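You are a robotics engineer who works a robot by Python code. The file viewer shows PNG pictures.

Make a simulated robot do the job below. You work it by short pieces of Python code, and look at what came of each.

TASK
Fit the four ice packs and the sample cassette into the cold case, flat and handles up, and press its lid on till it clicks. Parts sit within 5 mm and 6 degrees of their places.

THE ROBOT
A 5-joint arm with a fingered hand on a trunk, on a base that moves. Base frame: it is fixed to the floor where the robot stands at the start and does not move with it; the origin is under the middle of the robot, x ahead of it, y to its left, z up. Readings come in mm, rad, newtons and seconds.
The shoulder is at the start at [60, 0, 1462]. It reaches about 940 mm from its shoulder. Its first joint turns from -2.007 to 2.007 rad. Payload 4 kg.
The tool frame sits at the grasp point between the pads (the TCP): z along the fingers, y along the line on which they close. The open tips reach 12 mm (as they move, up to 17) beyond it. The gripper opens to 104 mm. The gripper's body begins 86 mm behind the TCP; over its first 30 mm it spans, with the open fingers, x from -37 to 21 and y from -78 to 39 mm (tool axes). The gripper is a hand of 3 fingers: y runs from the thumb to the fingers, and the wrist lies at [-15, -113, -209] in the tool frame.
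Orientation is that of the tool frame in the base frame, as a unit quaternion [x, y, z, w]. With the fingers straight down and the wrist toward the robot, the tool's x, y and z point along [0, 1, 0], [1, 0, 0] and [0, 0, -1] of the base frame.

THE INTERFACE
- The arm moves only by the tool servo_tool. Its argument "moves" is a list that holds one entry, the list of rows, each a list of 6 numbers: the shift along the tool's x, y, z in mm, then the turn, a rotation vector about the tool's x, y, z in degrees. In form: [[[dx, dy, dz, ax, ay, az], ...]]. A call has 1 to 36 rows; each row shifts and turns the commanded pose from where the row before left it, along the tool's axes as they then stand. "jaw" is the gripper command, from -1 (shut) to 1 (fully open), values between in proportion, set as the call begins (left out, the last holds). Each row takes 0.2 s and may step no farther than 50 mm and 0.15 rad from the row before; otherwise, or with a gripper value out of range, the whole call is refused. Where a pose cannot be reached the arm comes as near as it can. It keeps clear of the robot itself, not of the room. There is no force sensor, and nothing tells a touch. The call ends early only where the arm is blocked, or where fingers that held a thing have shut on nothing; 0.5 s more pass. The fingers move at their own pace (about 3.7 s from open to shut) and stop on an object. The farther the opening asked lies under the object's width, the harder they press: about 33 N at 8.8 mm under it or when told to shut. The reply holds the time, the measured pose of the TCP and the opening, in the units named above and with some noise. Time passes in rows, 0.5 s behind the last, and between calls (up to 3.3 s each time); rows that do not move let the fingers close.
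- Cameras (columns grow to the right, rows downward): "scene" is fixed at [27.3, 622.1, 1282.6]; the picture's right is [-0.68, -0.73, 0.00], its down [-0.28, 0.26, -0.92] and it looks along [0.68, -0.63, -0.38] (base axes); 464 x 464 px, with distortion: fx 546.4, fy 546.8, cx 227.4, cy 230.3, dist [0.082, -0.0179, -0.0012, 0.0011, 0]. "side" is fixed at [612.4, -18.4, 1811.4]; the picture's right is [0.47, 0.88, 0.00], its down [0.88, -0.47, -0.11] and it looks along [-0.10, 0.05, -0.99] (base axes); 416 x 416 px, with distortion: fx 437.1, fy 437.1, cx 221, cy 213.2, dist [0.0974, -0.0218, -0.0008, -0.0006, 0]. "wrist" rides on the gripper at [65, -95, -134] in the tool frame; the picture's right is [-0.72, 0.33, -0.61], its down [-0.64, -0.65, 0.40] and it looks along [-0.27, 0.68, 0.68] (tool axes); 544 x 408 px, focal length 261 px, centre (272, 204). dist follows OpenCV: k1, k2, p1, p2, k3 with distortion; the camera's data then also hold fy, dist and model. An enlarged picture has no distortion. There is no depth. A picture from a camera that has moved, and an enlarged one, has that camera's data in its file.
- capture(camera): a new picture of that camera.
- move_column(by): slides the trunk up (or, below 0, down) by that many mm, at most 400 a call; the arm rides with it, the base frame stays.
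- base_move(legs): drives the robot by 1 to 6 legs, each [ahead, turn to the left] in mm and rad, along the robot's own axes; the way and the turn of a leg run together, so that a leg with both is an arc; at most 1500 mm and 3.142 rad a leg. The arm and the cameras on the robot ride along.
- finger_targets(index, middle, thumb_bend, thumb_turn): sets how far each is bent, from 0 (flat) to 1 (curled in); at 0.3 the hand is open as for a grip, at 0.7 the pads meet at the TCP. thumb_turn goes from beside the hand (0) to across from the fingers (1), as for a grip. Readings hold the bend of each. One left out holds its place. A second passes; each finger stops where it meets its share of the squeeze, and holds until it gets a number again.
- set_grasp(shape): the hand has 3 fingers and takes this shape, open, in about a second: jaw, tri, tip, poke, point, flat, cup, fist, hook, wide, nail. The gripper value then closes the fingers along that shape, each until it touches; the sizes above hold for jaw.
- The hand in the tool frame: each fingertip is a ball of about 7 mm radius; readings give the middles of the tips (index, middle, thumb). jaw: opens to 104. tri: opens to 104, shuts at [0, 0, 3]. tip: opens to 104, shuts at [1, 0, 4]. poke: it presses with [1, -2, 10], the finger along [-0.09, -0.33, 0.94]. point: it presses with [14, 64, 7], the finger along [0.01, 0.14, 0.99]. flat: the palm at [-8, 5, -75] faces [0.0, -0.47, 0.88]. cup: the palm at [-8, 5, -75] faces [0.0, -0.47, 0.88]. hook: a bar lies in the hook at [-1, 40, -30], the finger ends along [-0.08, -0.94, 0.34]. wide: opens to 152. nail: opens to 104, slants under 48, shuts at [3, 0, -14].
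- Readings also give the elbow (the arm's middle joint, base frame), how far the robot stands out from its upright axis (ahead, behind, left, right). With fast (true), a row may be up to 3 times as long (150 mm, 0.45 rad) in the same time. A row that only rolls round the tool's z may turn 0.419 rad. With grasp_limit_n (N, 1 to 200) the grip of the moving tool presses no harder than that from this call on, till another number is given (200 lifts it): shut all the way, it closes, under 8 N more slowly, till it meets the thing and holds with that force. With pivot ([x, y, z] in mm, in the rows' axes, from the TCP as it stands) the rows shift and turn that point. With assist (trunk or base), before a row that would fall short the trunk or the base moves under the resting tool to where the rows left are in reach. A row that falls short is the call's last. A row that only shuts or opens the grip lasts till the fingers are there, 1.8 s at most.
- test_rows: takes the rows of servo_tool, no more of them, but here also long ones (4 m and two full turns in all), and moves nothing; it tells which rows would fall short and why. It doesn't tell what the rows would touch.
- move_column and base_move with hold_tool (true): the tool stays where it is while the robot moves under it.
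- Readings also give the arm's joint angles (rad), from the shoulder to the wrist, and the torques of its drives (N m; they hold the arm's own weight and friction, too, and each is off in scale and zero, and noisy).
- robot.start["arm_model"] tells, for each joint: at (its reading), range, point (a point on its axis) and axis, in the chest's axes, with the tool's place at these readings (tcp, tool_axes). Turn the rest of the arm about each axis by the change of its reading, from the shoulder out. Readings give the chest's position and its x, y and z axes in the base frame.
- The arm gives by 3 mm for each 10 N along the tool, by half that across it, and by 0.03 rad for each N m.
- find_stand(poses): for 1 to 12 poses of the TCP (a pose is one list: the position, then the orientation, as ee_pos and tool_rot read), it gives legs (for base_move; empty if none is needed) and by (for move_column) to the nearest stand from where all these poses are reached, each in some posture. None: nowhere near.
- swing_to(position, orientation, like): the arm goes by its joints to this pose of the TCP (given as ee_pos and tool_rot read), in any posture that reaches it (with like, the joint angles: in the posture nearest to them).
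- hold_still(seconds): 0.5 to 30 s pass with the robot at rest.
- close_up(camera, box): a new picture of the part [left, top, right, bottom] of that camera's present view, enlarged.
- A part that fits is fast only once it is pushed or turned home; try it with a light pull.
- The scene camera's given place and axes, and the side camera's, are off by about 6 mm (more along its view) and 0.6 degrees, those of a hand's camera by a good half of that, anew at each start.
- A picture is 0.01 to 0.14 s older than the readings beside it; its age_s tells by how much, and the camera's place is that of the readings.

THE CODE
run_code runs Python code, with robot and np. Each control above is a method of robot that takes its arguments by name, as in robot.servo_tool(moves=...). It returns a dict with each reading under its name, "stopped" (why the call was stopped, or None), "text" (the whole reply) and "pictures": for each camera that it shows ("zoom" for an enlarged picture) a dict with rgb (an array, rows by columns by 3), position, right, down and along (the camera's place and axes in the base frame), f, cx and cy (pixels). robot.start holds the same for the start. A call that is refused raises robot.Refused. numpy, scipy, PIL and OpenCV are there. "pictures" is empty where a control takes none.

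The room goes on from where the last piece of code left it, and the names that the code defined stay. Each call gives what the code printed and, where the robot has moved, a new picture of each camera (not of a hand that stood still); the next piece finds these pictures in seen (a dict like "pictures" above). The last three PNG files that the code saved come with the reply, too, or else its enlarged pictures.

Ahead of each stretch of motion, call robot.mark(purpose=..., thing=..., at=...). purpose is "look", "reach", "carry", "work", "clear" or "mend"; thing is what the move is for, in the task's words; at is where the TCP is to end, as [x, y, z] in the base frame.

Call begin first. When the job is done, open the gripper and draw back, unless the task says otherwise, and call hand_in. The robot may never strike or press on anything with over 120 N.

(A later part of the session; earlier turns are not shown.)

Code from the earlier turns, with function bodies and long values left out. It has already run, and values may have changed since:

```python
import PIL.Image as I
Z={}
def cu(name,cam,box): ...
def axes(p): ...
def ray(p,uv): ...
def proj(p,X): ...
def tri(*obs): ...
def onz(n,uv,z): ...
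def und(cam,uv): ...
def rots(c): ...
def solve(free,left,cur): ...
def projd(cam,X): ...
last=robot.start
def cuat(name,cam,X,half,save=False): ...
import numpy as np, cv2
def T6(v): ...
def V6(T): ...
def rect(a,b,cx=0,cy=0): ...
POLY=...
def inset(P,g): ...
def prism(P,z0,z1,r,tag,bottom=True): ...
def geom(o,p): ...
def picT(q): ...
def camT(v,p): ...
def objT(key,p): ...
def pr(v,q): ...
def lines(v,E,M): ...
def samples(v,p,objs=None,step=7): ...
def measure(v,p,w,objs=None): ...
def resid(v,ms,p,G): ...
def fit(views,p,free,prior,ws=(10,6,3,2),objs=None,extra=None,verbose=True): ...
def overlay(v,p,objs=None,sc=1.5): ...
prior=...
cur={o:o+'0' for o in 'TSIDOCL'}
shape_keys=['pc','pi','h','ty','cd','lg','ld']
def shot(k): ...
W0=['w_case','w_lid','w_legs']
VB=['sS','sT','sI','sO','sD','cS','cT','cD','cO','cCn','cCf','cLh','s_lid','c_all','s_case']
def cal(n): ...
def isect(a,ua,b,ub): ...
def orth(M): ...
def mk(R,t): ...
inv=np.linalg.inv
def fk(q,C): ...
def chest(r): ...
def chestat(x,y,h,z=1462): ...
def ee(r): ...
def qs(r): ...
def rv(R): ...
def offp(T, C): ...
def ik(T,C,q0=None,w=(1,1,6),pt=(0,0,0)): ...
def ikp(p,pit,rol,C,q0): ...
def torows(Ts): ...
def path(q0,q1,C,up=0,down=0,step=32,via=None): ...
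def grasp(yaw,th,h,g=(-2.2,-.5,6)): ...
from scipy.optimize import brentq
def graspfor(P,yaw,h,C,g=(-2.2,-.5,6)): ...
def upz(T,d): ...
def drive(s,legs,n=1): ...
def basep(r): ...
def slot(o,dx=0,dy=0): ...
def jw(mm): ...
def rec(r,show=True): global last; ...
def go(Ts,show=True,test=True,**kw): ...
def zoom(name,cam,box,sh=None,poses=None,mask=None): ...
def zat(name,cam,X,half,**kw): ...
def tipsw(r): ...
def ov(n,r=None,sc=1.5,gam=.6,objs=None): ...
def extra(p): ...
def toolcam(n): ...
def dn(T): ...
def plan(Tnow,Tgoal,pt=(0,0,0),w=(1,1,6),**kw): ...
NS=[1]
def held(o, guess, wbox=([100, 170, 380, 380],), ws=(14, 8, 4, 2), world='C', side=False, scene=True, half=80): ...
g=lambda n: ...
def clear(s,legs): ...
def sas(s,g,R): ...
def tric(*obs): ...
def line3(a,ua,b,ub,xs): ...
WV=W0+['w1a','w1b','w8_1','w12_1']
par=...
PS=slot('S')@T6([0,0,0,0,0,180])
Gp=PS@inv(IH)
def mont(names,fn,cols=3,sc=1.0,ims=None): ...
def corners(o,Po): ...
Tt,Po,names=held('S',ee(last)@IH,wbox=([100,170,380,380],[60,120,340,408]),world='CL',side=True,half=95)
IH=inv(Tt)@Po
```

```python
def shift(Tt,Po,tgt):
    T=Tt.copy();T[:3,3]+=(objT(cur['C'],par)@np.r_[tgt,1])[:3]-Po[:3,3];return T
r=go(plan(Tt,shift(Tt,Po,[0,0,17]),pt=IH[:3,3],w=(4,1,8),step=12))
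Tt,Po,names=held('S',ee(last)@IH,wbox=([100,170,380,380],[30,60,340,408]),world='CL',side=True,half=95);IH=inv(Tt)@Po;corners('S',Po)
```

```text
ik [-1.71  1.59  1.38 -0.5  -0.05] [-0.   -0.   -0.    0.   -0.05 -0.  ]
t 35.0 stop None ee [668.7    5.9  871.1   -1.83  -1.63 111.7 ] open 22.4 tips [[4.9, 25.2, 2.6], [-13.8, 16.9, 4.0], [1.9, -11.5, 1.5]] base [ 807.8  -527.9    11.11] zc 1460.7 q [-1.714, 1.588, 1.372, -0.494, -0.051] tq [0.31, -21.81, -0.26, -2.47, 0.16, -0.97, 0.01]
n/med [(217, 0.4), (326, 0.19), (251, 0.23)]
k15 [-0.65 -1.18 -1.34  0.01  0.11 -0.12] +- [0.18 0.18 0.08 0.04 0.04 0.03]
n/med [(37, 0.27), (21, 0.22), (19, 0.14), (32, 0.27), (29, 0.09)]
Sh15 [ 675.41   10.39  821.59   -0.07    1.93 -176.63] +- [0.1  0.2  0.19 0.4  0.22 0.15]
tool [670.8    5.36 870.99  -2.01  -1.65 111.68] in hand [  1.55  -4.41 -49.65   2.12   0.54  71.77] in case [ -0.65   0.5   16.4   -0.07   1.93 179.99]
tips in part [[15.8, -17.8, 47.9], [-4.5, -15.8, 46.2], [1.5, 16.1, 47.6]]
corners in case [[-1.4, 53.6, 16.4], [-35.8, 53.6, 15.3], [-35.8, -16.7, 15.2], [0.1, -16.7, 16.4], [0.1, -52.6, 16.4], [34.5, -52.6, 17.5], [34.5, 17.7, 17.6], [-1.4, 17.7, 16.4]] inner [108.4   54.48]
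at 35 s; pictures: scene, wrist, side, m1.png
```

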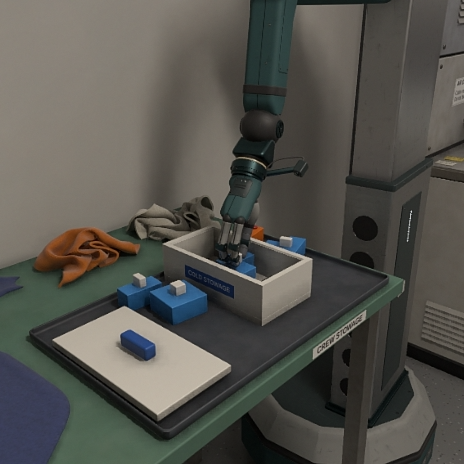

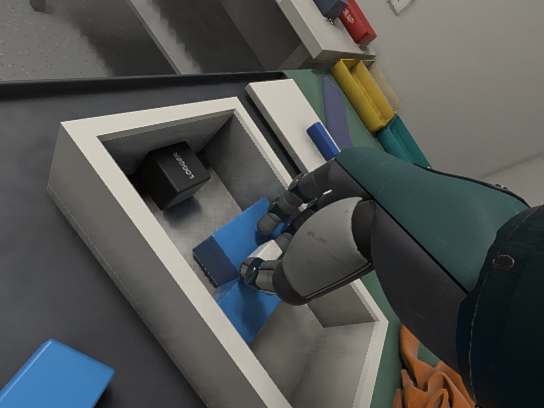

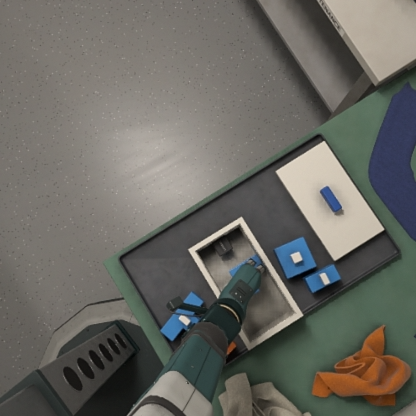

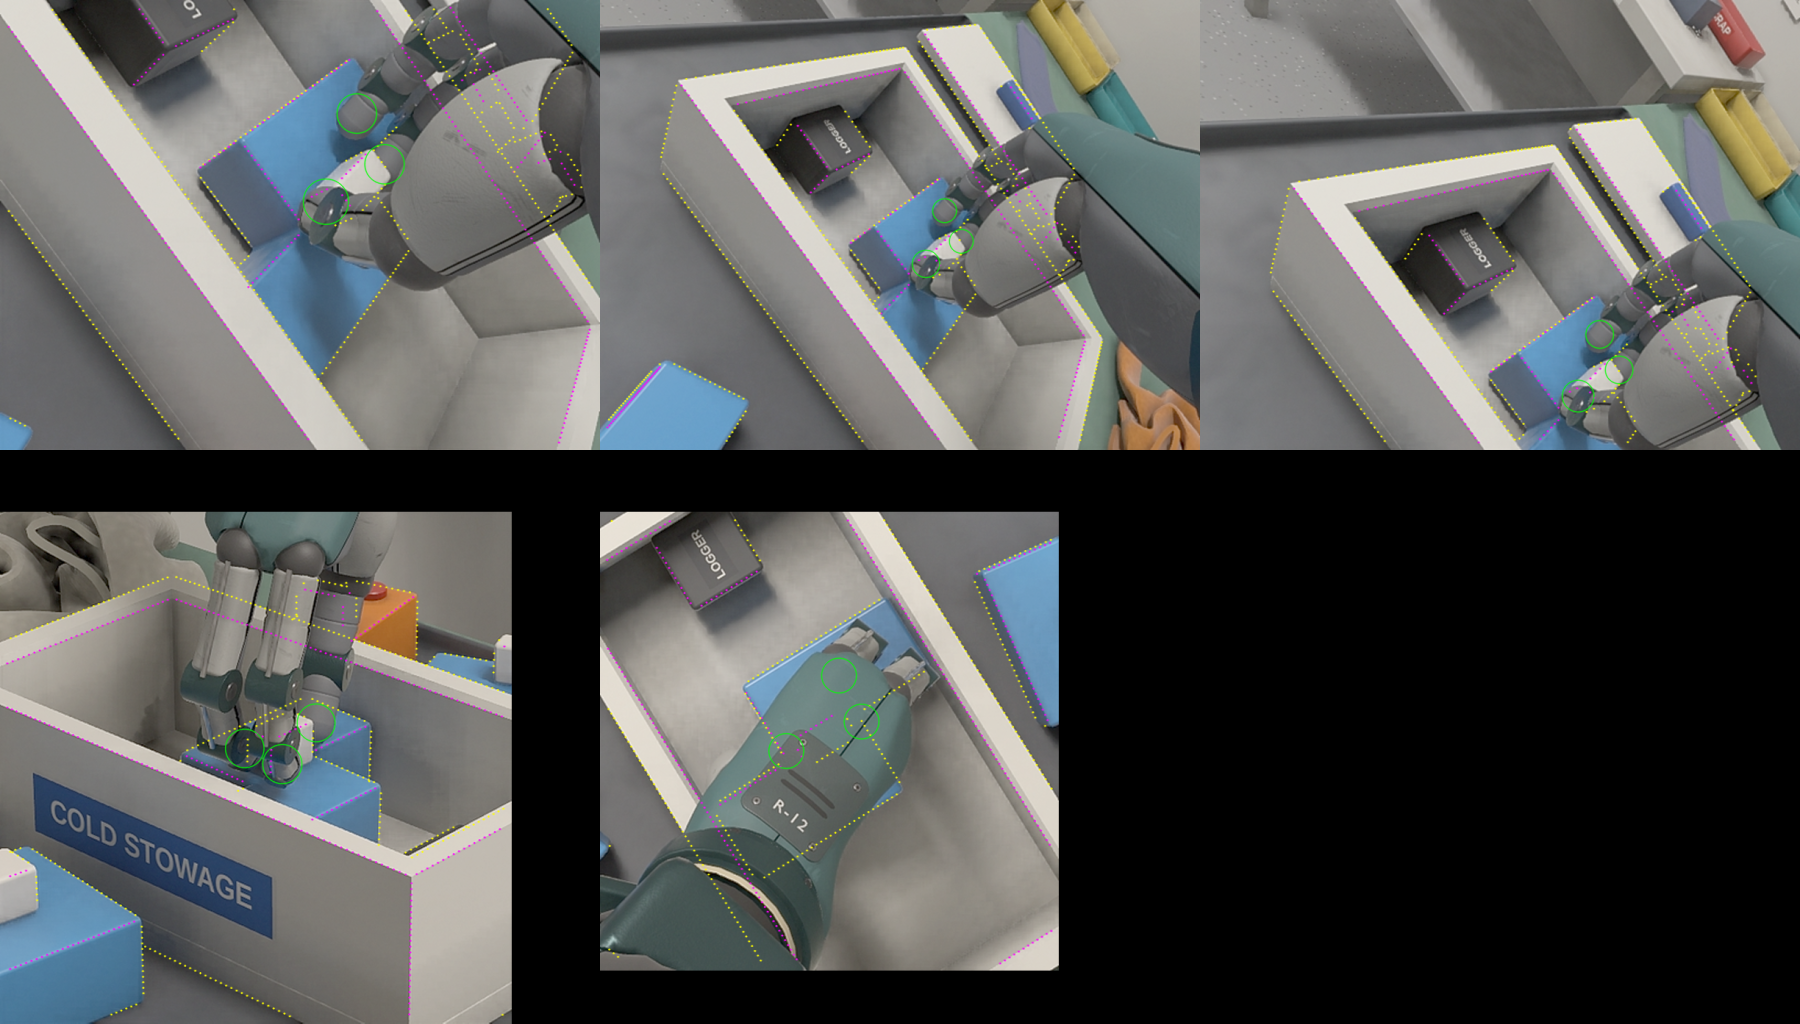

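```python
def edgeres(names,objs):
    for n in names:
        v=Z[n];ms=measure(v,par,3,objs)
        for o,m in ms.items():
            r=resid(v,{o:m},par,{o:geom(o,par)[0]})*np.where(m[:,1]==0,1,m[:,1])
            print(n,o,[(int(i),int(m[m[:,0]==i][0,4]),int((m[:,0]==i).sum()),round(float(np.median(r[m[:,0]==i])),1)) for i in np.unique(m[:,0]) if (m[:,0]==i).sum()>3])
edgeres(['w15_0','w15_1','w14_1','cCn','sCn','w1b'],'C');edgeres(['sS','cS','c14','w14_0','w11_0','c11'],'S')
print(geom('C',par)[0][:,:6].round(0).astype(int).tolist());print(geom('S',par)[0][:,:6].round(0).astype(int).tolist())
```

```text
w15_0 C [(0, 4, 65, -0.5), (4, 4, 6, 0.4), (8, 5, 38, 0.3), (12, 6, 13, -0.2), (13, 6, 20, 0.4), (14, 6, 68, -0.5), (21, 7, 6, 0.2)]
w15_1 C [(0, 4, 55, -0.2), (1, 4, 10, -0.6), (2, 4, 18, -0.0), (4, 4, 22, 0.2), (6, 4, 29, -0.0), (8, 5, 42, 0.2), (12, 6, 19, 0.1), (13, 6, 16, 0.1), (14, 6, 52, -0.2), (15, 6, 22, 0.0)]
w14_1 C [(0, 4, 54, -0.1), (1, 4, 7, -0.6), (2, 4, 19, -0.1), (4, 4, 20, 0.1), (6, 4, 31, -0.0), (8, 5, 44, 0.4), (12, 6, 17, 0.1), (13, 6, 18, 0.1), (14, 6, 51, -0.2), (15, 6, 24, 0.1)]
cCn C [(0, 4, 63, 0.0), (1, 4, 20, -0.1), (4, 4, 28, -0.1), (6, 4, 37, -0.1), (7, 4, 21, -0.0), (11, 5, 34, 0.0), (14, 6, 57, -0.0), (15, 6, 30, 2.9), (18, 7, 8, 0.1)]
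sCn C [(0, 4, 34, -0.0), (4, 4, 29, -0.1), (6, 4, 46, -0.1), (12, 6, 32, -0.0), (14, 6, 32, -0.1), (15, 6, 37, 0.2), (20, 7, 10, -0.2)]
w1b C [(0, 4, 44, -0.0), (1, 4, 9, -0.0), (2, 4, 15, 0.1), (3, 4, 10, -0.8), (6, 4, 41, -0.2), (8, 5, 43, 0.5), (11, 5, 30, 0.1), (13, 6, 14, 0.0), (14, 6, 39, 0.1), (15, 6, 34, -0.2), (18, 7, 13, 0.2), (19, 7, 5, -0.2), (20, 7, 5, 0.1)]
sS S [(0, 1, 11, 0.5), (6, 1, 12, -0.2), (10, 1, 11, 0.5), (11, 1, 11, 0.0), (14, 1, 25, -0.7), (18, 1, 10, 0.9), (20, 1, 12, -0.5), (28, 3, 6, -0.6)]
cS S [(0, 1, 10, 0.3), (4, 1, 22, -0.6), (7, 1, 11, -1.6), (10, 1, 12, -0.7), (12, 1, 6, -1.4), (14, 1, 25, 0.5), (16, 1, 11, -0.1), (20, 1, 11, 0.5), (25, 3, 4, -0.2), (28, 3, 6, 0.5), (29, 3, 4, 0.7)]
c14 S [(1, 1, 8, 0.9), (2, 1, 9, -0.0), (4, 1, 17, -0.9), (6, 1, 8, 0.4), (8, 1, 9, -0.1), (11, 1, 4, 0.2), (13, 1, 5, -0.5), (19, 1, 8, 0.3), (20, 1, 8, 0.1)]
w14_0 S [(4, 1, 17, 0.0), (5, 1, 6, 0.2), (7, 1, 11, 0.2), (10, 1, 7, 0.1), (12, 1, 12, 0.0), (14, 1, 10, -0.7), (16, 1, 6, -0.0)]
w11_0 S [(4, 1, 17, 1.5), (5, 1, 6, 0.4), (7, 1, 11, -0.0), (10, 1, 12, 1.5), (12, 1, 12, -1.0), (14, 1, 11, -2.6)]
c11 S [(0, 1, 8, 0.1), (4, 1, 10, -0.1), (5, 1, 9, -0.0), (7, 1, 11, -0.6), (10, 1, 7, 0.4), (12, 1, 11, -0.4), (14, 1, 16, 0.0), (16, 1, 11, -0.8), (25, 3, 4, 0.3)]
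[[-121, -67, 74, 121, -67, 74], [-121, -67, 10, -121, -67, 74], [121, -67, 74, 121, 67, 74], [121, -67, 10, 121, -67, 74], [121, 67, 74, -121, 67, 74], [121, 67, 10, 121, 67, 74], [-121, 67, 74, -121, -67, 74], [-121, 67, 10, -121, 67, 74], [-120, -66, 0, 120, -66, 0], [120, -66, 0, 120, 66, 0], [120, 66, 0, -120, 66, 0], [-120, 66, 0, -120, -66, 0], [-108, 54, 71, 108, 54, 71], [108, 54, 71, 108, -54, 71], [108, -54, 71, -108, -54, 71], [-108, -54, 71, -108, 54, 71], [-107, -17, 45, -73, -17, 45], [-107, -17, 12, -107, -17, 45], [-73, -17, 45, -73, 17, 45], [-73, -17, 12, -73, -17, 45], [-73, 17, 45, -107, 17, 45], [-73, 17, 12, -73, 17, 45], [-107, 17, 45, -107, -17, 45], [-107, 17, 12, -107, 17, 45]]
[[1, -53, 33, 35, -53, 33], [1, -53, 0, 35, -53, 0], [1, -53, 0, 1, -53, 33], [35, -53, 33, 35, 17, 33], [35, -53, 0, 35, 17, 0], [35, -53, 0, 35, -53, 33], [35, 17, 33, -1, 17, 33], [35, 17, 0, -1, 17, 0], [35, 17, 0, 35, 17, 33], [-1, 17, 33, -1, 53, 33], [-1, 17, 0, -1, 53, 0], [-1, 53, 33, -35, 53, 33], [-1, 53, 0, -35, 53, 0], [-1, 53, 0, -1, 53, 33], [-35, 53, 33, -35, -17, 33], [-35, 53, 0, -35, -17, 0], [-35, 53, 0, -35, 53, 33], [-35, -17, 33, 1, -17, 33], [-35, -17, 0, 1, -17, 0], [-35, -17, 0, -35, -17, 33], [1, -17, 33, 1, -53, 33], [1, -17, 0, 1, -53, 0], [-7, -12, 52, 7, -12, 52], [-7, -12, 33, -7, -12, 52], [7, -12, 52, 7, 12, 52], [7, -12, 33, 7, -12, 52], [7, 12, 52, -7, 12, 52], [7, 12, 33, 7, 12, 52], [-7, 12, 52, -7, -12, 52], [-7, 12, 33, -7, 12, 52]]
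at 35 s; pictures: none, as the robot has not moved
```

```python
r=go(plan(Tt,shift(Tt,Po,[0.1,0,12.9]),pt=IH[:3,3],w=(4,1,8),step=3))
Tt,Po,names=held('S',ee(last)@IH,wbox=([100,170,380,380],[30,60,340,408]),world='CL',side=True,half=70);IH=inv(Tt)@Po;corners('S',Po)
```

```text
ik [-1.71  1.6   1.36 -0.49 -0.05] [-0.   -0.   -0.    0.   -0.04 -0.  ]
t 35.8 stop None ee [670.3    4.3  866.3   -1.96  -1.72 111.71] open 22.4 tips [[4.9, 25.2, 2.6], [-13.8, 16.9, 4.0], [1.9, -11.5, 1.5]] base [ 807.9  -527.9    11.11] zc 1460.7 q [-1.714, 1.599, 1.365, -0.497, -0.052] tq [0.13, -20.95, 0.3, -3.25, 0.08, -0.85, 0.0]
n/med [(215, 0.37), (331, 0.19), (253, 0.23)]
k16 [-0.97 -0.96 -1.95 -0.08  0.08 -0.04] +- [0.18 0.18 0.08 0.04 0.04 0.03]
n/med [(18, 0.12), (10, 0.26), (10, 0.06), (30, 0.17), (19, 0.18)]
Sh16 [ 676.16    9.37  818.32   -0.23    1.42 -176.58] +- [0.17 0.25 0.14 0.49 0.27 0.2 ]
tool [671.85   4.31 867.77  -2.03  -1.69 111.67] in hand [  1.65  -4.11 -49.69   2.01   0.02  71.81] in case [   0.04   -0.56   13.13   -0.23    1.42 -179.96]
tips in part [[15.9, -17.9, 47.8], [-4.5, -15.9, 46.3], [1.6, 16.1, 47.7]]
corners in case [[-0.7, 52.6, 13.3], [-35.2, 52.5, 12.5], [-35.1, -17.8, 12.2], [0.8, -17.8, 13.1], [0.8, -53.7, 12.9], [35.2, -53.7, 13.8], [35.2, 16.7, 14.1], [-0.7, 16.6, 13.2]] inner [108.4   54.48]
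at 36 s; pictures: scene, wrist, side, m1.png
```

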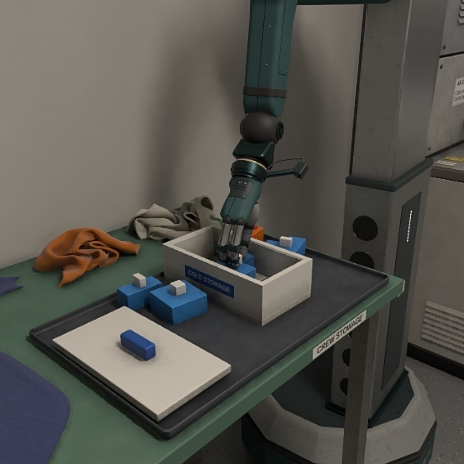

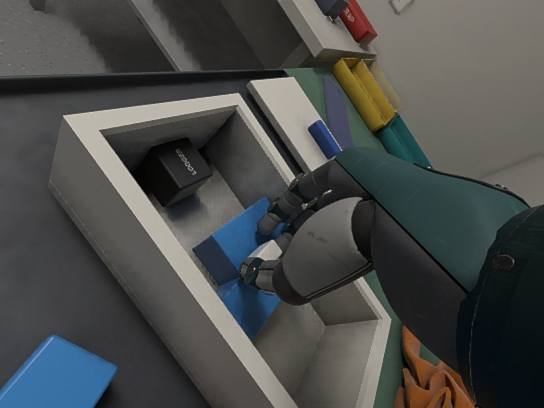

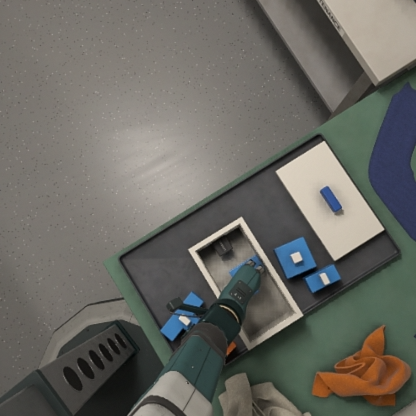

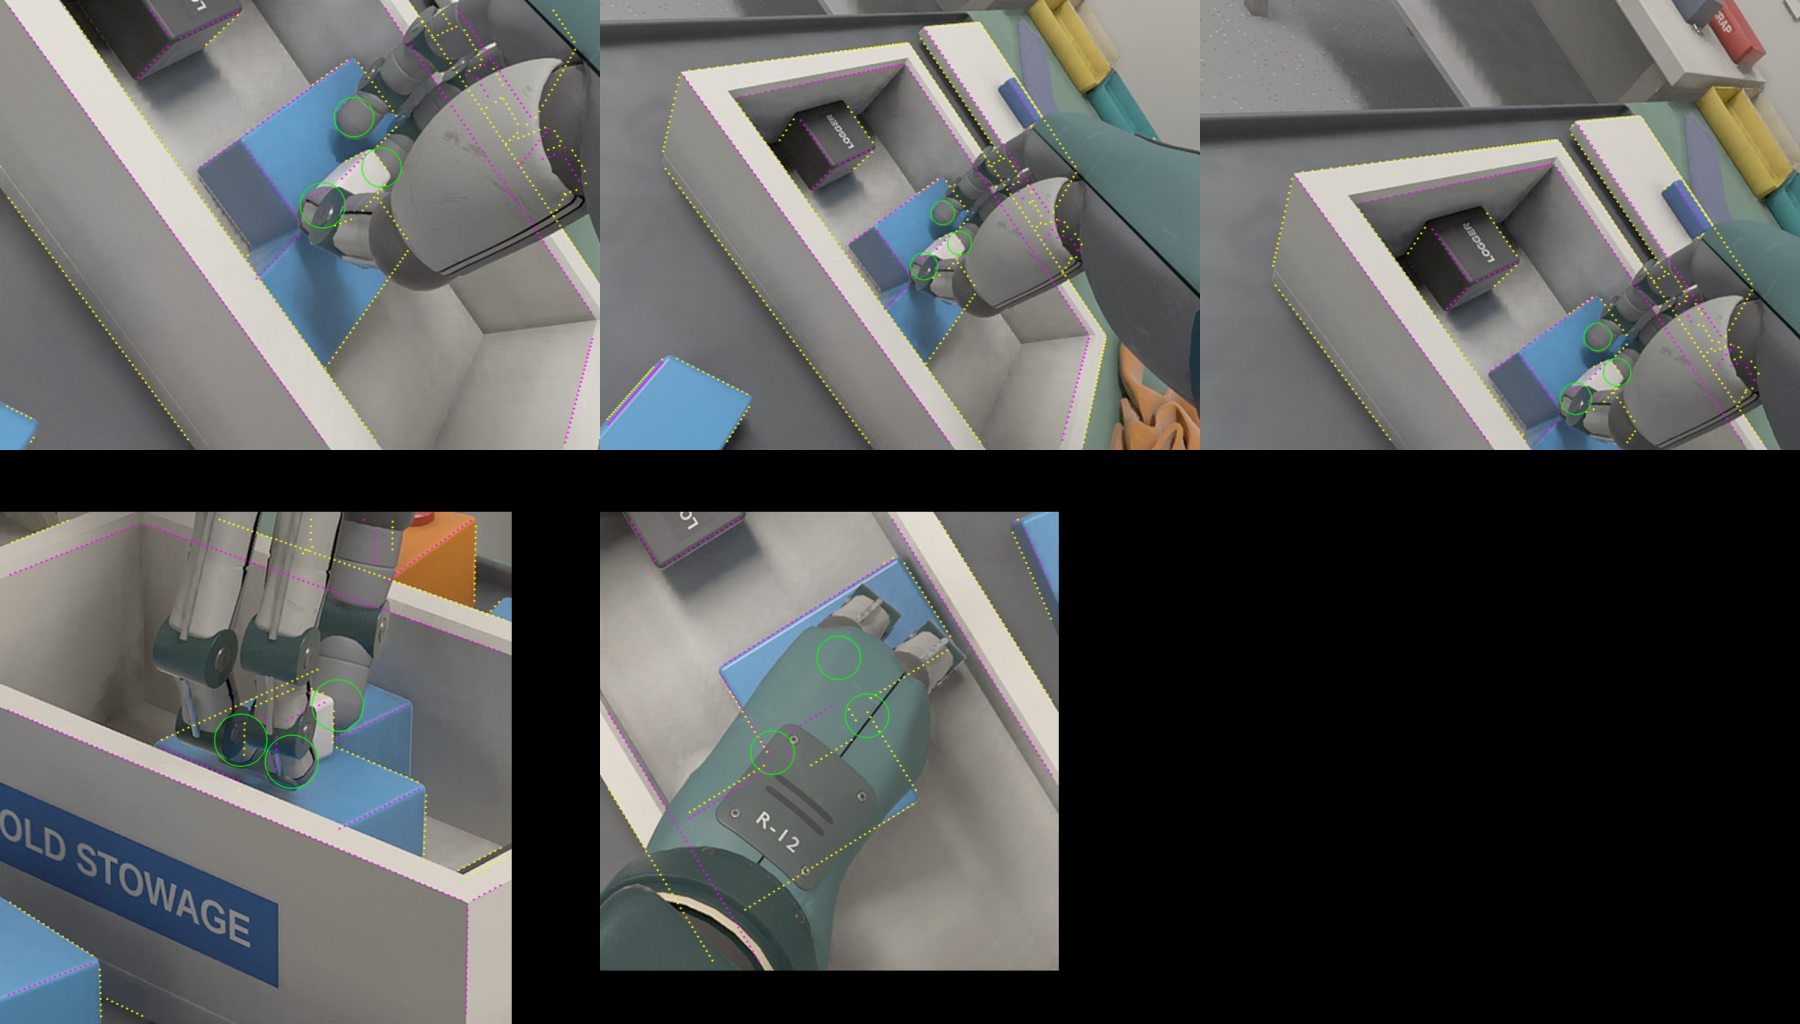

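```python
r=go(plan(Tt,shift(Tt,Po,[0.9,-0.3,10.0]),pt=IH[:3,3],w=(4,1,8),step=3))
Tt,Po,names=held('S',slot('S')@T6([0,0,0,0,0,180]),wbox=([100,170,380,380],[30,60,340,408]),world='CL',side=True,half=70,ws=(8,4,2));IH=inv(Tt)@Po;corners('S',Po)
```

```text
ik [-1.71  1.61  1.35 -0.49 -0.05] [-0.   -0.    0.    0.   -0.07 -0.  ]
t 36.4 stop None ee [671.6    4.8  866.5   -1.85  -1.75 111.59] open 22.3 tips [[4.9, 25.2, 2.6], [-13.8, 16.9, 4.0], [1.9, -11.5, 1.5]] base [ 807.9  -528.3    11.11] zc 1460.8 q [-1.712, 1.604, 1.358, -0.496, -0.054] tq [0.85, -18.35, -0.21, -2.66, 0.1, -0.5, -0.08]
n/med [(207, 0.41), (331, 0.17), (258, 0.2)]
k17 [-0.81  0.13 -2.1  -0.    0.17 -0.12] +- [0.18 0.17 0.08 0.04 0.04 0.03]
n/med [(18, 0.13), (9, 0.43), (9, 0.12), (41, 0.12), (6, 0.18)]
Sh17 [ 675.75   10.37  817.39    0.06   -0.   -176.63] +- [0.18 0.27 0.22 0.3  0.26 0.16]
tool [672.55   5.3  866.41  -2.17  -1.75 111.59] in hand [  2.04  -2.98 -49.25   2.4   -1.52  71.78] in case [ -0.31   0.46  12.19   0.06  -0.   179.99]
tips in part [[16.0, -17.6, 47.0], [-4.4, -15.6, 46.1], [1.7, 16.4, 47.1]]
corners in case [[-1.0, 53.6, 12.1], [-35.5, 53.6, 12.1], [-35.5, -16.7, 12.2], [0.4, -16.8, 12.2], [0.4, -52.7, 12.2], [34.8, -52.7, 12.2], [34.9, 17.7, 12.2], [-1.0, 17.7, 12.2]] inner [108.4   54.48]
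at 36 s; pictures: scene, wrist, side, m1.png
```

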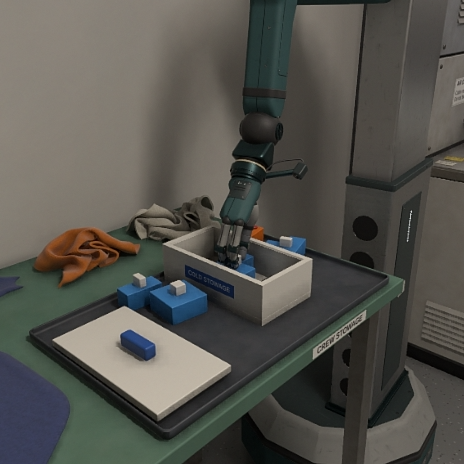

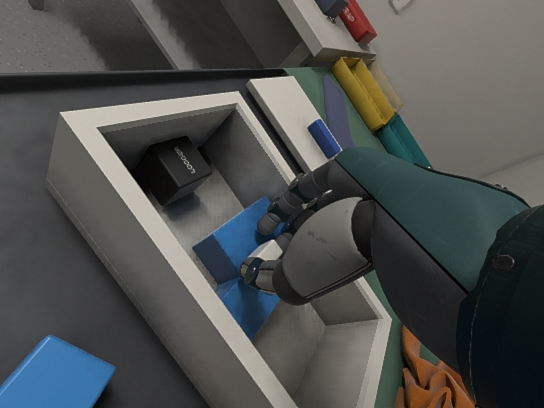

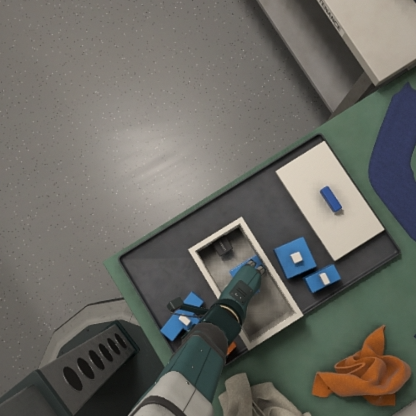

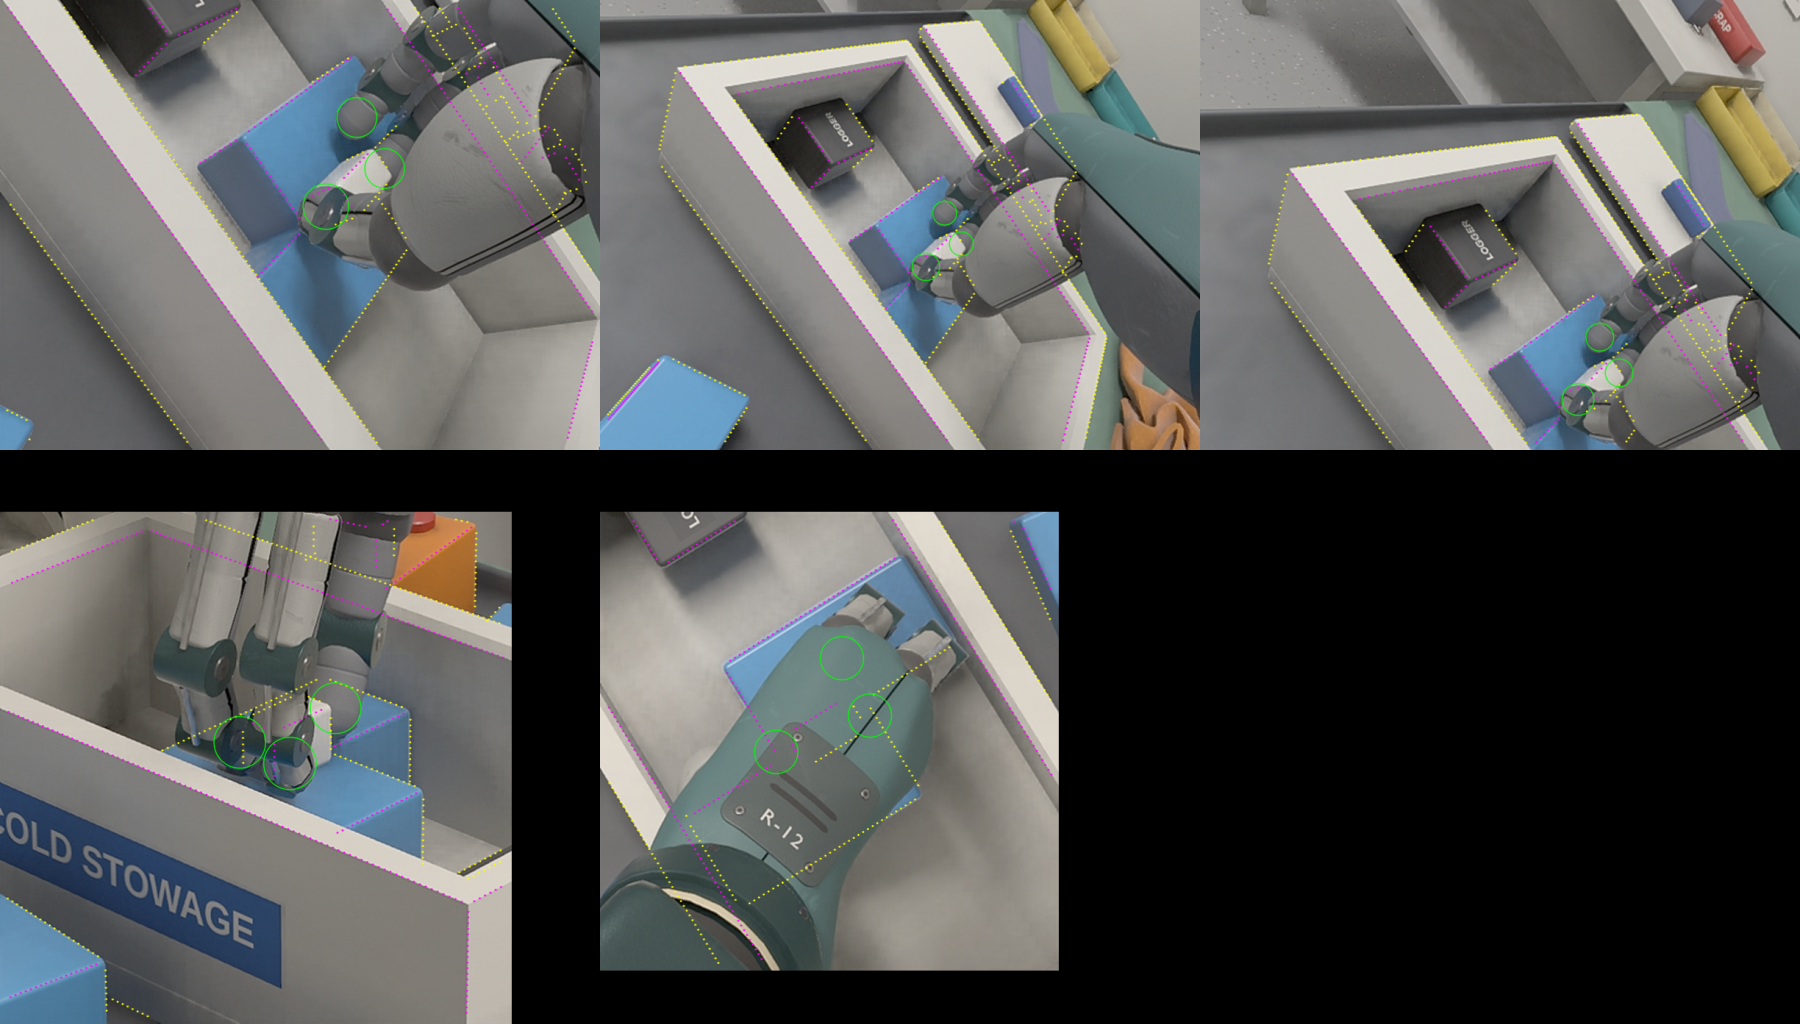

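```python
robot.mark(purpose='clear',thing='S-shaped ice pack',at=upz(ee(last),60)[:3,3].round().tolist())
r=rec(robot.servo_tool(moves=[[[0]*6]],jaw=jw(36)))
Tt,Po,names=held('S',slot('S')@T6([0,0,0,0,0,181]),wbox=([100,170,380,380],[30,60,340,408]),world='CL',side=True,half=70);corners('S',Po)
```

```text
t 37.7 stop None ee [672.2    5.   864.2   -1.85  -1.75 111.59] open 34.4 tips [[6.0, 24.0, 3.9], [-12.0, 25.3, 3.7], [1.0, -23.1, 2.8]] base [ 807.9  -528.2    11.11] zc 1460.7 q [-1.71, 1.607, 1.353, -0.494, -0.054] tq [0.42, -19.89, 0.3, -2.63, 0.09, -0.47, -0.06]
n/med [(208, 0.43), (332, 0.17), (261, 0.21)]
k18 [-1.15  0.22 -1.89 -0.06  0.13 -0.08] +- [0.18 0.17 0.07 0.04 0.04 0.03]
n/med [(17, 0.11), (10, 0.12), (8, 0.13), (44, 0.11), (6, 0.63)]
Sh18 [ 675.75   10.48  817.5    -0.07    0.09 -176.66] +- [0.18 0.26 0.2  0.3  0.22 0.16]
tool [673.03   5.28 864.78  -2.17  -1.66 111.59] in hand [  2.47  -2.64 -47.51   2.19  -1.45  71.75] in case [ -0.3    0.57  12.3   -0.07   0.09 179.95]
tips in part [[16.0, -16.1, 43.9], [-0.6, -22.9, 44.7], [-3.4, 27.1, 43.8]]
corners in case [[-1.0, 53.7, 12.4], [-35.4, 53.7, 12.3], [-35.5, -16.6, 12.2], [0.4, -16.6, 12.3], [0.4, -52.6, 12.2], [34.8, -52.6, 12.3], [34.9, 17.8, 12.4], [-1.0, 17.8, 12.3]] inner [108.4   54.48]
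at 38 s; pictures: scene, wrist, side, m1.png
```

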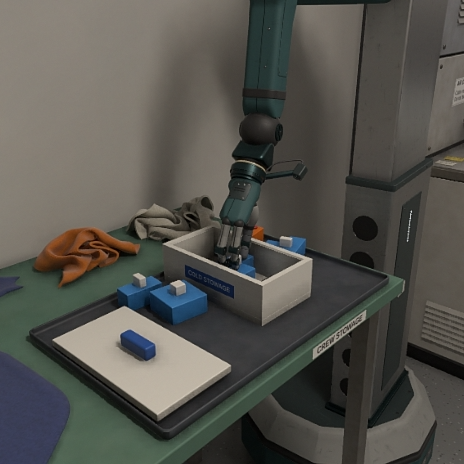

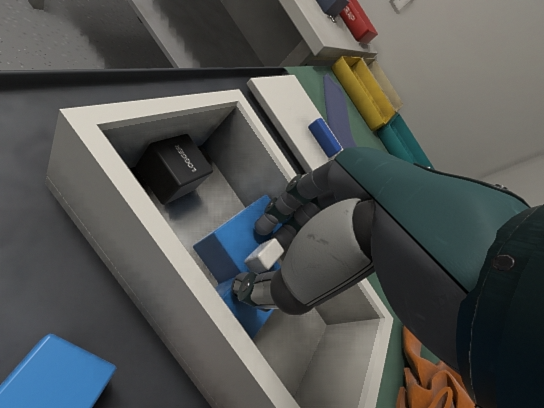

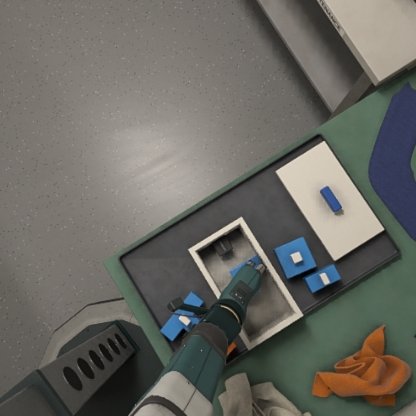

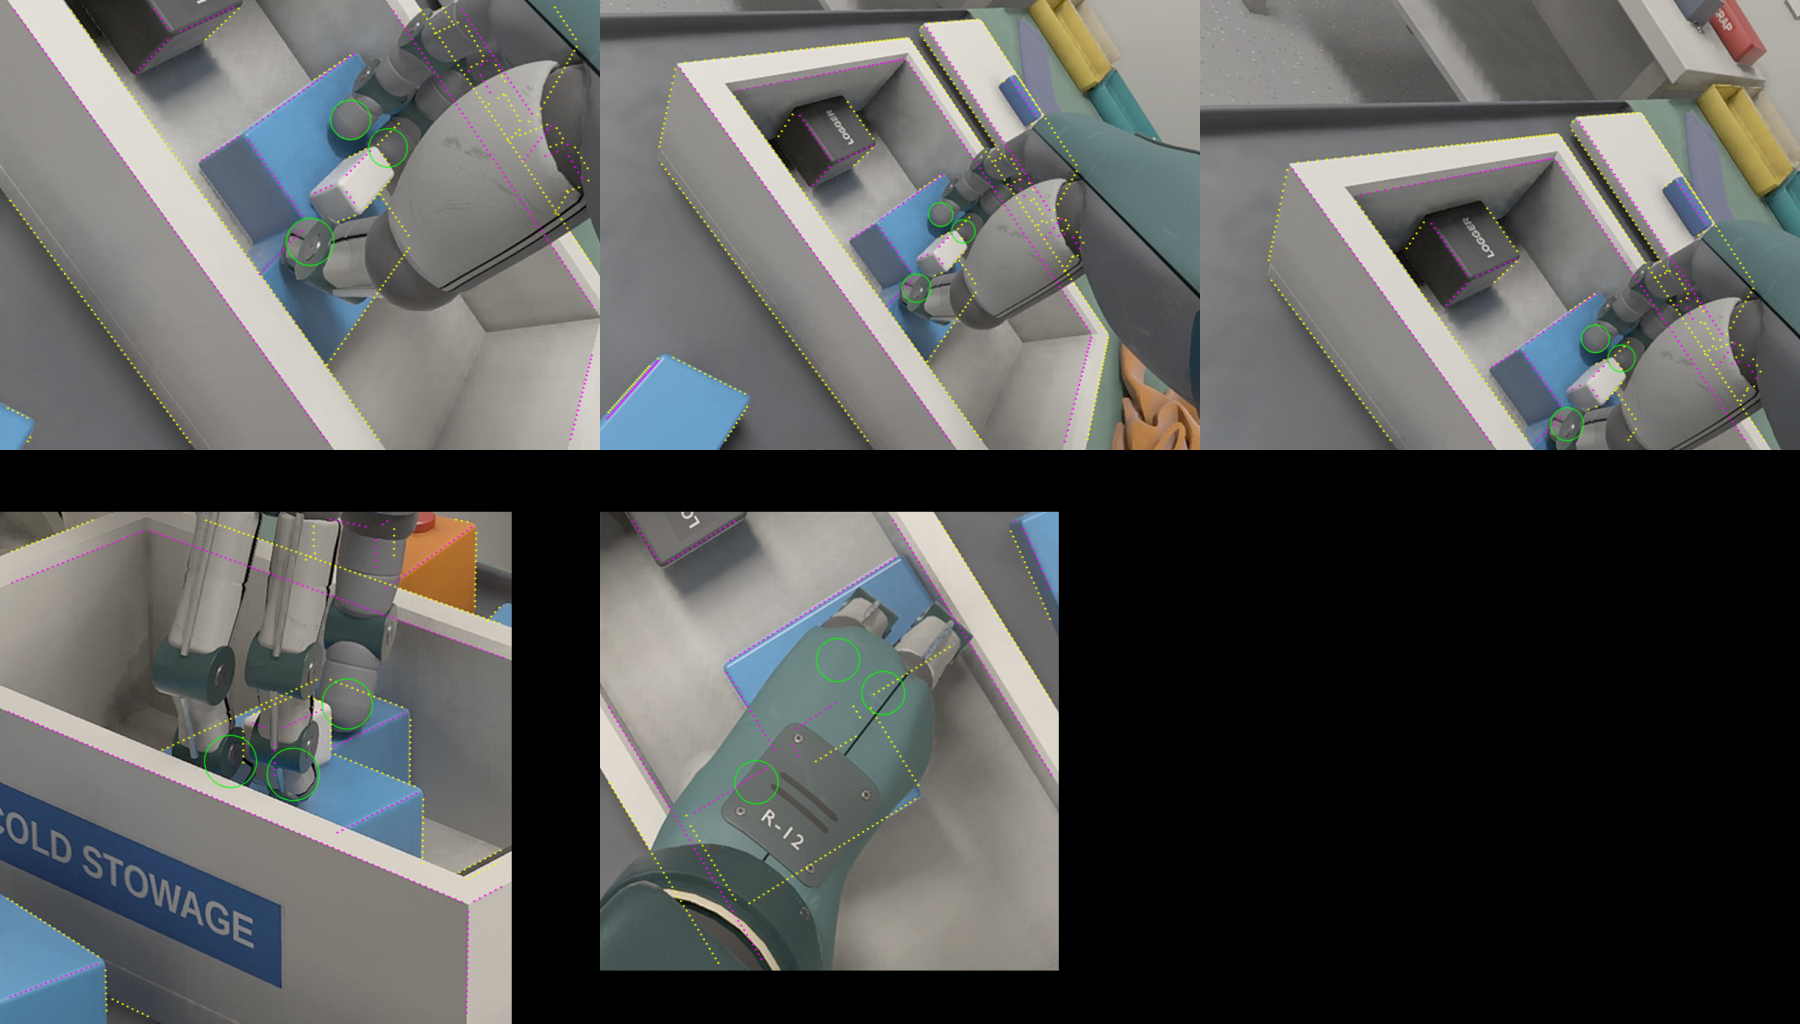

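```python
par['cd'][5]=12.2;prior['cd'][0][5]=12.2
T1=inv(toolcam('w1a'))
for nm,a,b in [('index DIP hub',(249,333),(391,55)),('thumb IP hub',(572,416),(262,470))]:
    X,e=tric(('c1h',np.array(a)/1.7),('w1c',np.array(b)/1.5));print(nm,(T1@np.r_[X,1])[:3],e)
def onx(uv,x):
    o,d=ray(cal('c1h'),np.array(uv)/1.7);o=(T1@np.r_[o,1])[:3];d=T1[:3,:3]@d;return o+d*(x-o[0])/d[0]
print('PIP',onx((229,198),18),'DIP rim',onx((223,328),15),'thumb rim',onx((613,425),10),'nail',onx((562,550),0),onx((604,515),0))
def graspyaw(P,th,h,C,yaw0=0,g=(-2.6,-.5,3.8),lat=0):
    f=lambda y:P@T6([0,0,0,0,0,yaw0])@T6([0,lat,0,0,0,0])@grasp(y,th,h,g)
    y=brentq(lambda y:offp(f(y),C),-40,40);return y,f(y)
PI=objT('I0',par);y,G=graspyaw(PI,1.0,45,chest(last),lat=0.8);print(y,dn(G))
print((inv(PI)@G@np.array([[6,12,4,1],[-11.2,14,4,1],[0.2,-13,3,1]]).T).T)
Ts=plan(Tt,upz(G,22),up=85,down=70,step=28);print(len(Ts),np.array([t[:3,3] for t in Ts]).round(0).tolist())
print(robot.test_rows(moves=[torows(Ts)])['text'])
```

```text
index DIP hub [ 15.9   33.82 -10.28] [0.2, 0.2]
thumb IP hub [  9.67 -37.47 -16.83] [0.2, 0.2]
PIP [ 18.    38.84 -34.82] DIP rim [15.   41.05 -8.52] thumb rim [ 10.   -47.17 -18.52] nail [  0.   -29.89  13.22] [  0.   -38.47   3.52]
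-7.711922152559041 [ 782.76 -124.86  854.04    1.      0.     98.47]
[[ 13.54   7.65  44.95   1.  ]
 [ 13.22  -9.66  44.65   1.  ]
 [-12.01   5.24  45.85   1.  ]]
ik [-1.55  1.53  1.86 -0.9   0.03] [-0.   -0.   -0.    0.02 -0.12 -0.  ]
13 [[672.0, 6.0, 863.0], [672.0, 6.0, 871.0], [673.0, 5.0, 886.0], [679.0, -3.0, 907.0], [693.0, -18.0, 922.0], [708.0, -37.0, 929.0], [724.0, -56.0, 931.0], [741.0, -75.0, 931.0], [756.0, -94.0, 926.0], [771.0, -112.0, 915.0], [780.0, -122.0, 897.0], [782.0, -124.0, 882.0], [782.0, -124.0, 874.0]]
every row is in reach
fingertips at the last pose, as now bent (base frame): [[772.0, -102.0, 872.0], [789.0, -98.0, 872.0], [785.0, -148.0, 873.0]]
at 38 s; pictures: scene, wrist, side
```

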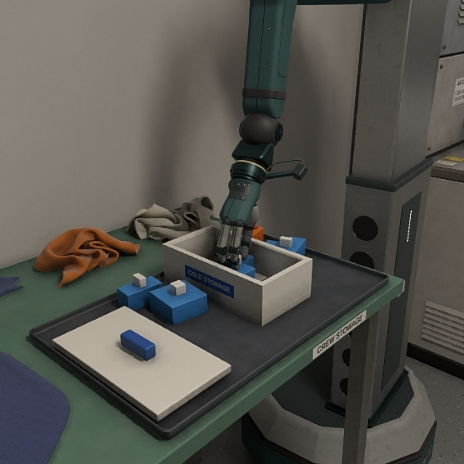

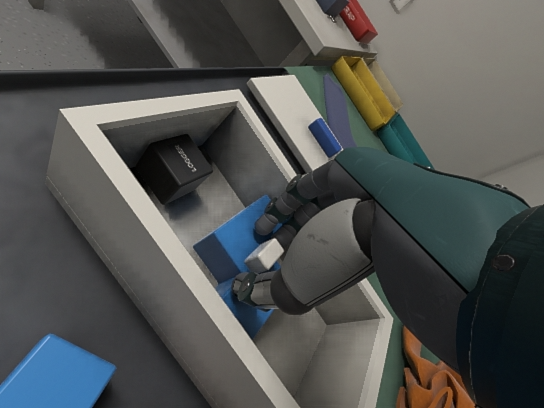

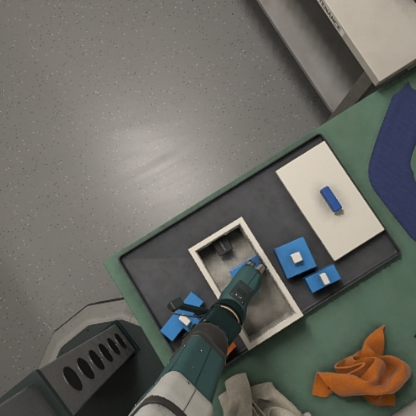

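```python
y,G=graspyaw(PI,2.0,45.2,chest(last),lat=0.9);print(y,dn(G))
robot.mark(purpose='reach',thing='sample cassette',at=G[:3,3].round().tolist())
r=go(plan(Tt,upz(G,22),up=85,down=70,step=28),jaw=jw(25))
par['Sin']=np.array([675.75,10.48,-176.66]);cur['S']='Sin'
def locate(world,boxes=([100,170,380,380],[0,0,400,408]),show=True):
    NS[0]+=1;n=NS[0];k='k%d'%n;shot(k);names=[]
    for j,b in enumerate(boxes):zoom('w%d_%d'%(n,j),'wrist',b,k);names.append('w%d_%d'%(n,j))
    par.update(fit([Z[x] for x in names],par,[k],prior,ws=(8,4,2),objs=world));T=toolcam(names[0]);print('tool',dn(T))
    if show:mont(None,'m1.png',2,ims=[ov(x,last) for x in names])
    return T,names
Tt,names=locate('CIT')
zat('sIn','side',(676,10,850),80);zat('cIn','scene',(676,10,860),80)
par.update(fit([Z['sIn'],Z['cIn']],par,['Sin'],prior,ws=(4,2),objs='S'));corners('S',objT('Sin',par))
zat('cH','scene',Tt[:3,3],60);mont(None,'m2.png',3,ims=[ov('sIn'),ov('cIn'),ov('cH',last)])
```

```text
-9.178073114164928 [ 782.74 -124.82  854.29    2.      0.     97.  ]
ik [-1.55  1.54  1.86 -0.9   0.06] [-0.   -0.   -0.    0.02 -0.12 -0.  ]
t 41.0 stop None ee [ 781.   -126.    875.7     2.08    0.22   97.11] open 24.8 tips [[6.2, 18.8, 3.8], [-11.1, 18.7, 3.9], [0.6, -20.1, 2.9]] base [ 808.   -528.1    11.11] zc 1460.7 q [-1.552, 1.534, 1.862, -0.895, 0.063] tq [0.02, -17.11, 0.0, -0.14, 0.15, -0.62, -0.03]
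n/med [(127, 0.15), (229, 0.11)]
k19 [-0.01  0.38 -1.86 -0.06 -0.06 -0.03] +- [0.27 0.25 0.17 0.06 0.07 0.05]
tool [ 781.51 -125.53  876.61    2.14    0.33   97.08]
n/med [(54, 0.23), (65, 0.34)]
Sin [ 676.2    10.16 -176.75] +- [0.07 0.11 0.13]
corners in case [[-0.5, 53.4, 12.2], [-34.9, 53.4, 12.2], [-35.1, -16.9, 12.2], [0.8, -17.0, 12.2], [0.7, -52.9, 12.2], [35.2, -53.0, 12.2], [35.3, 17.4, 12.2], [-0.6, 17.4, 12.2]] inner [108.4   54.48]
at 41 s; pictures: scene, wrist, side, m1.png, m2.png
```

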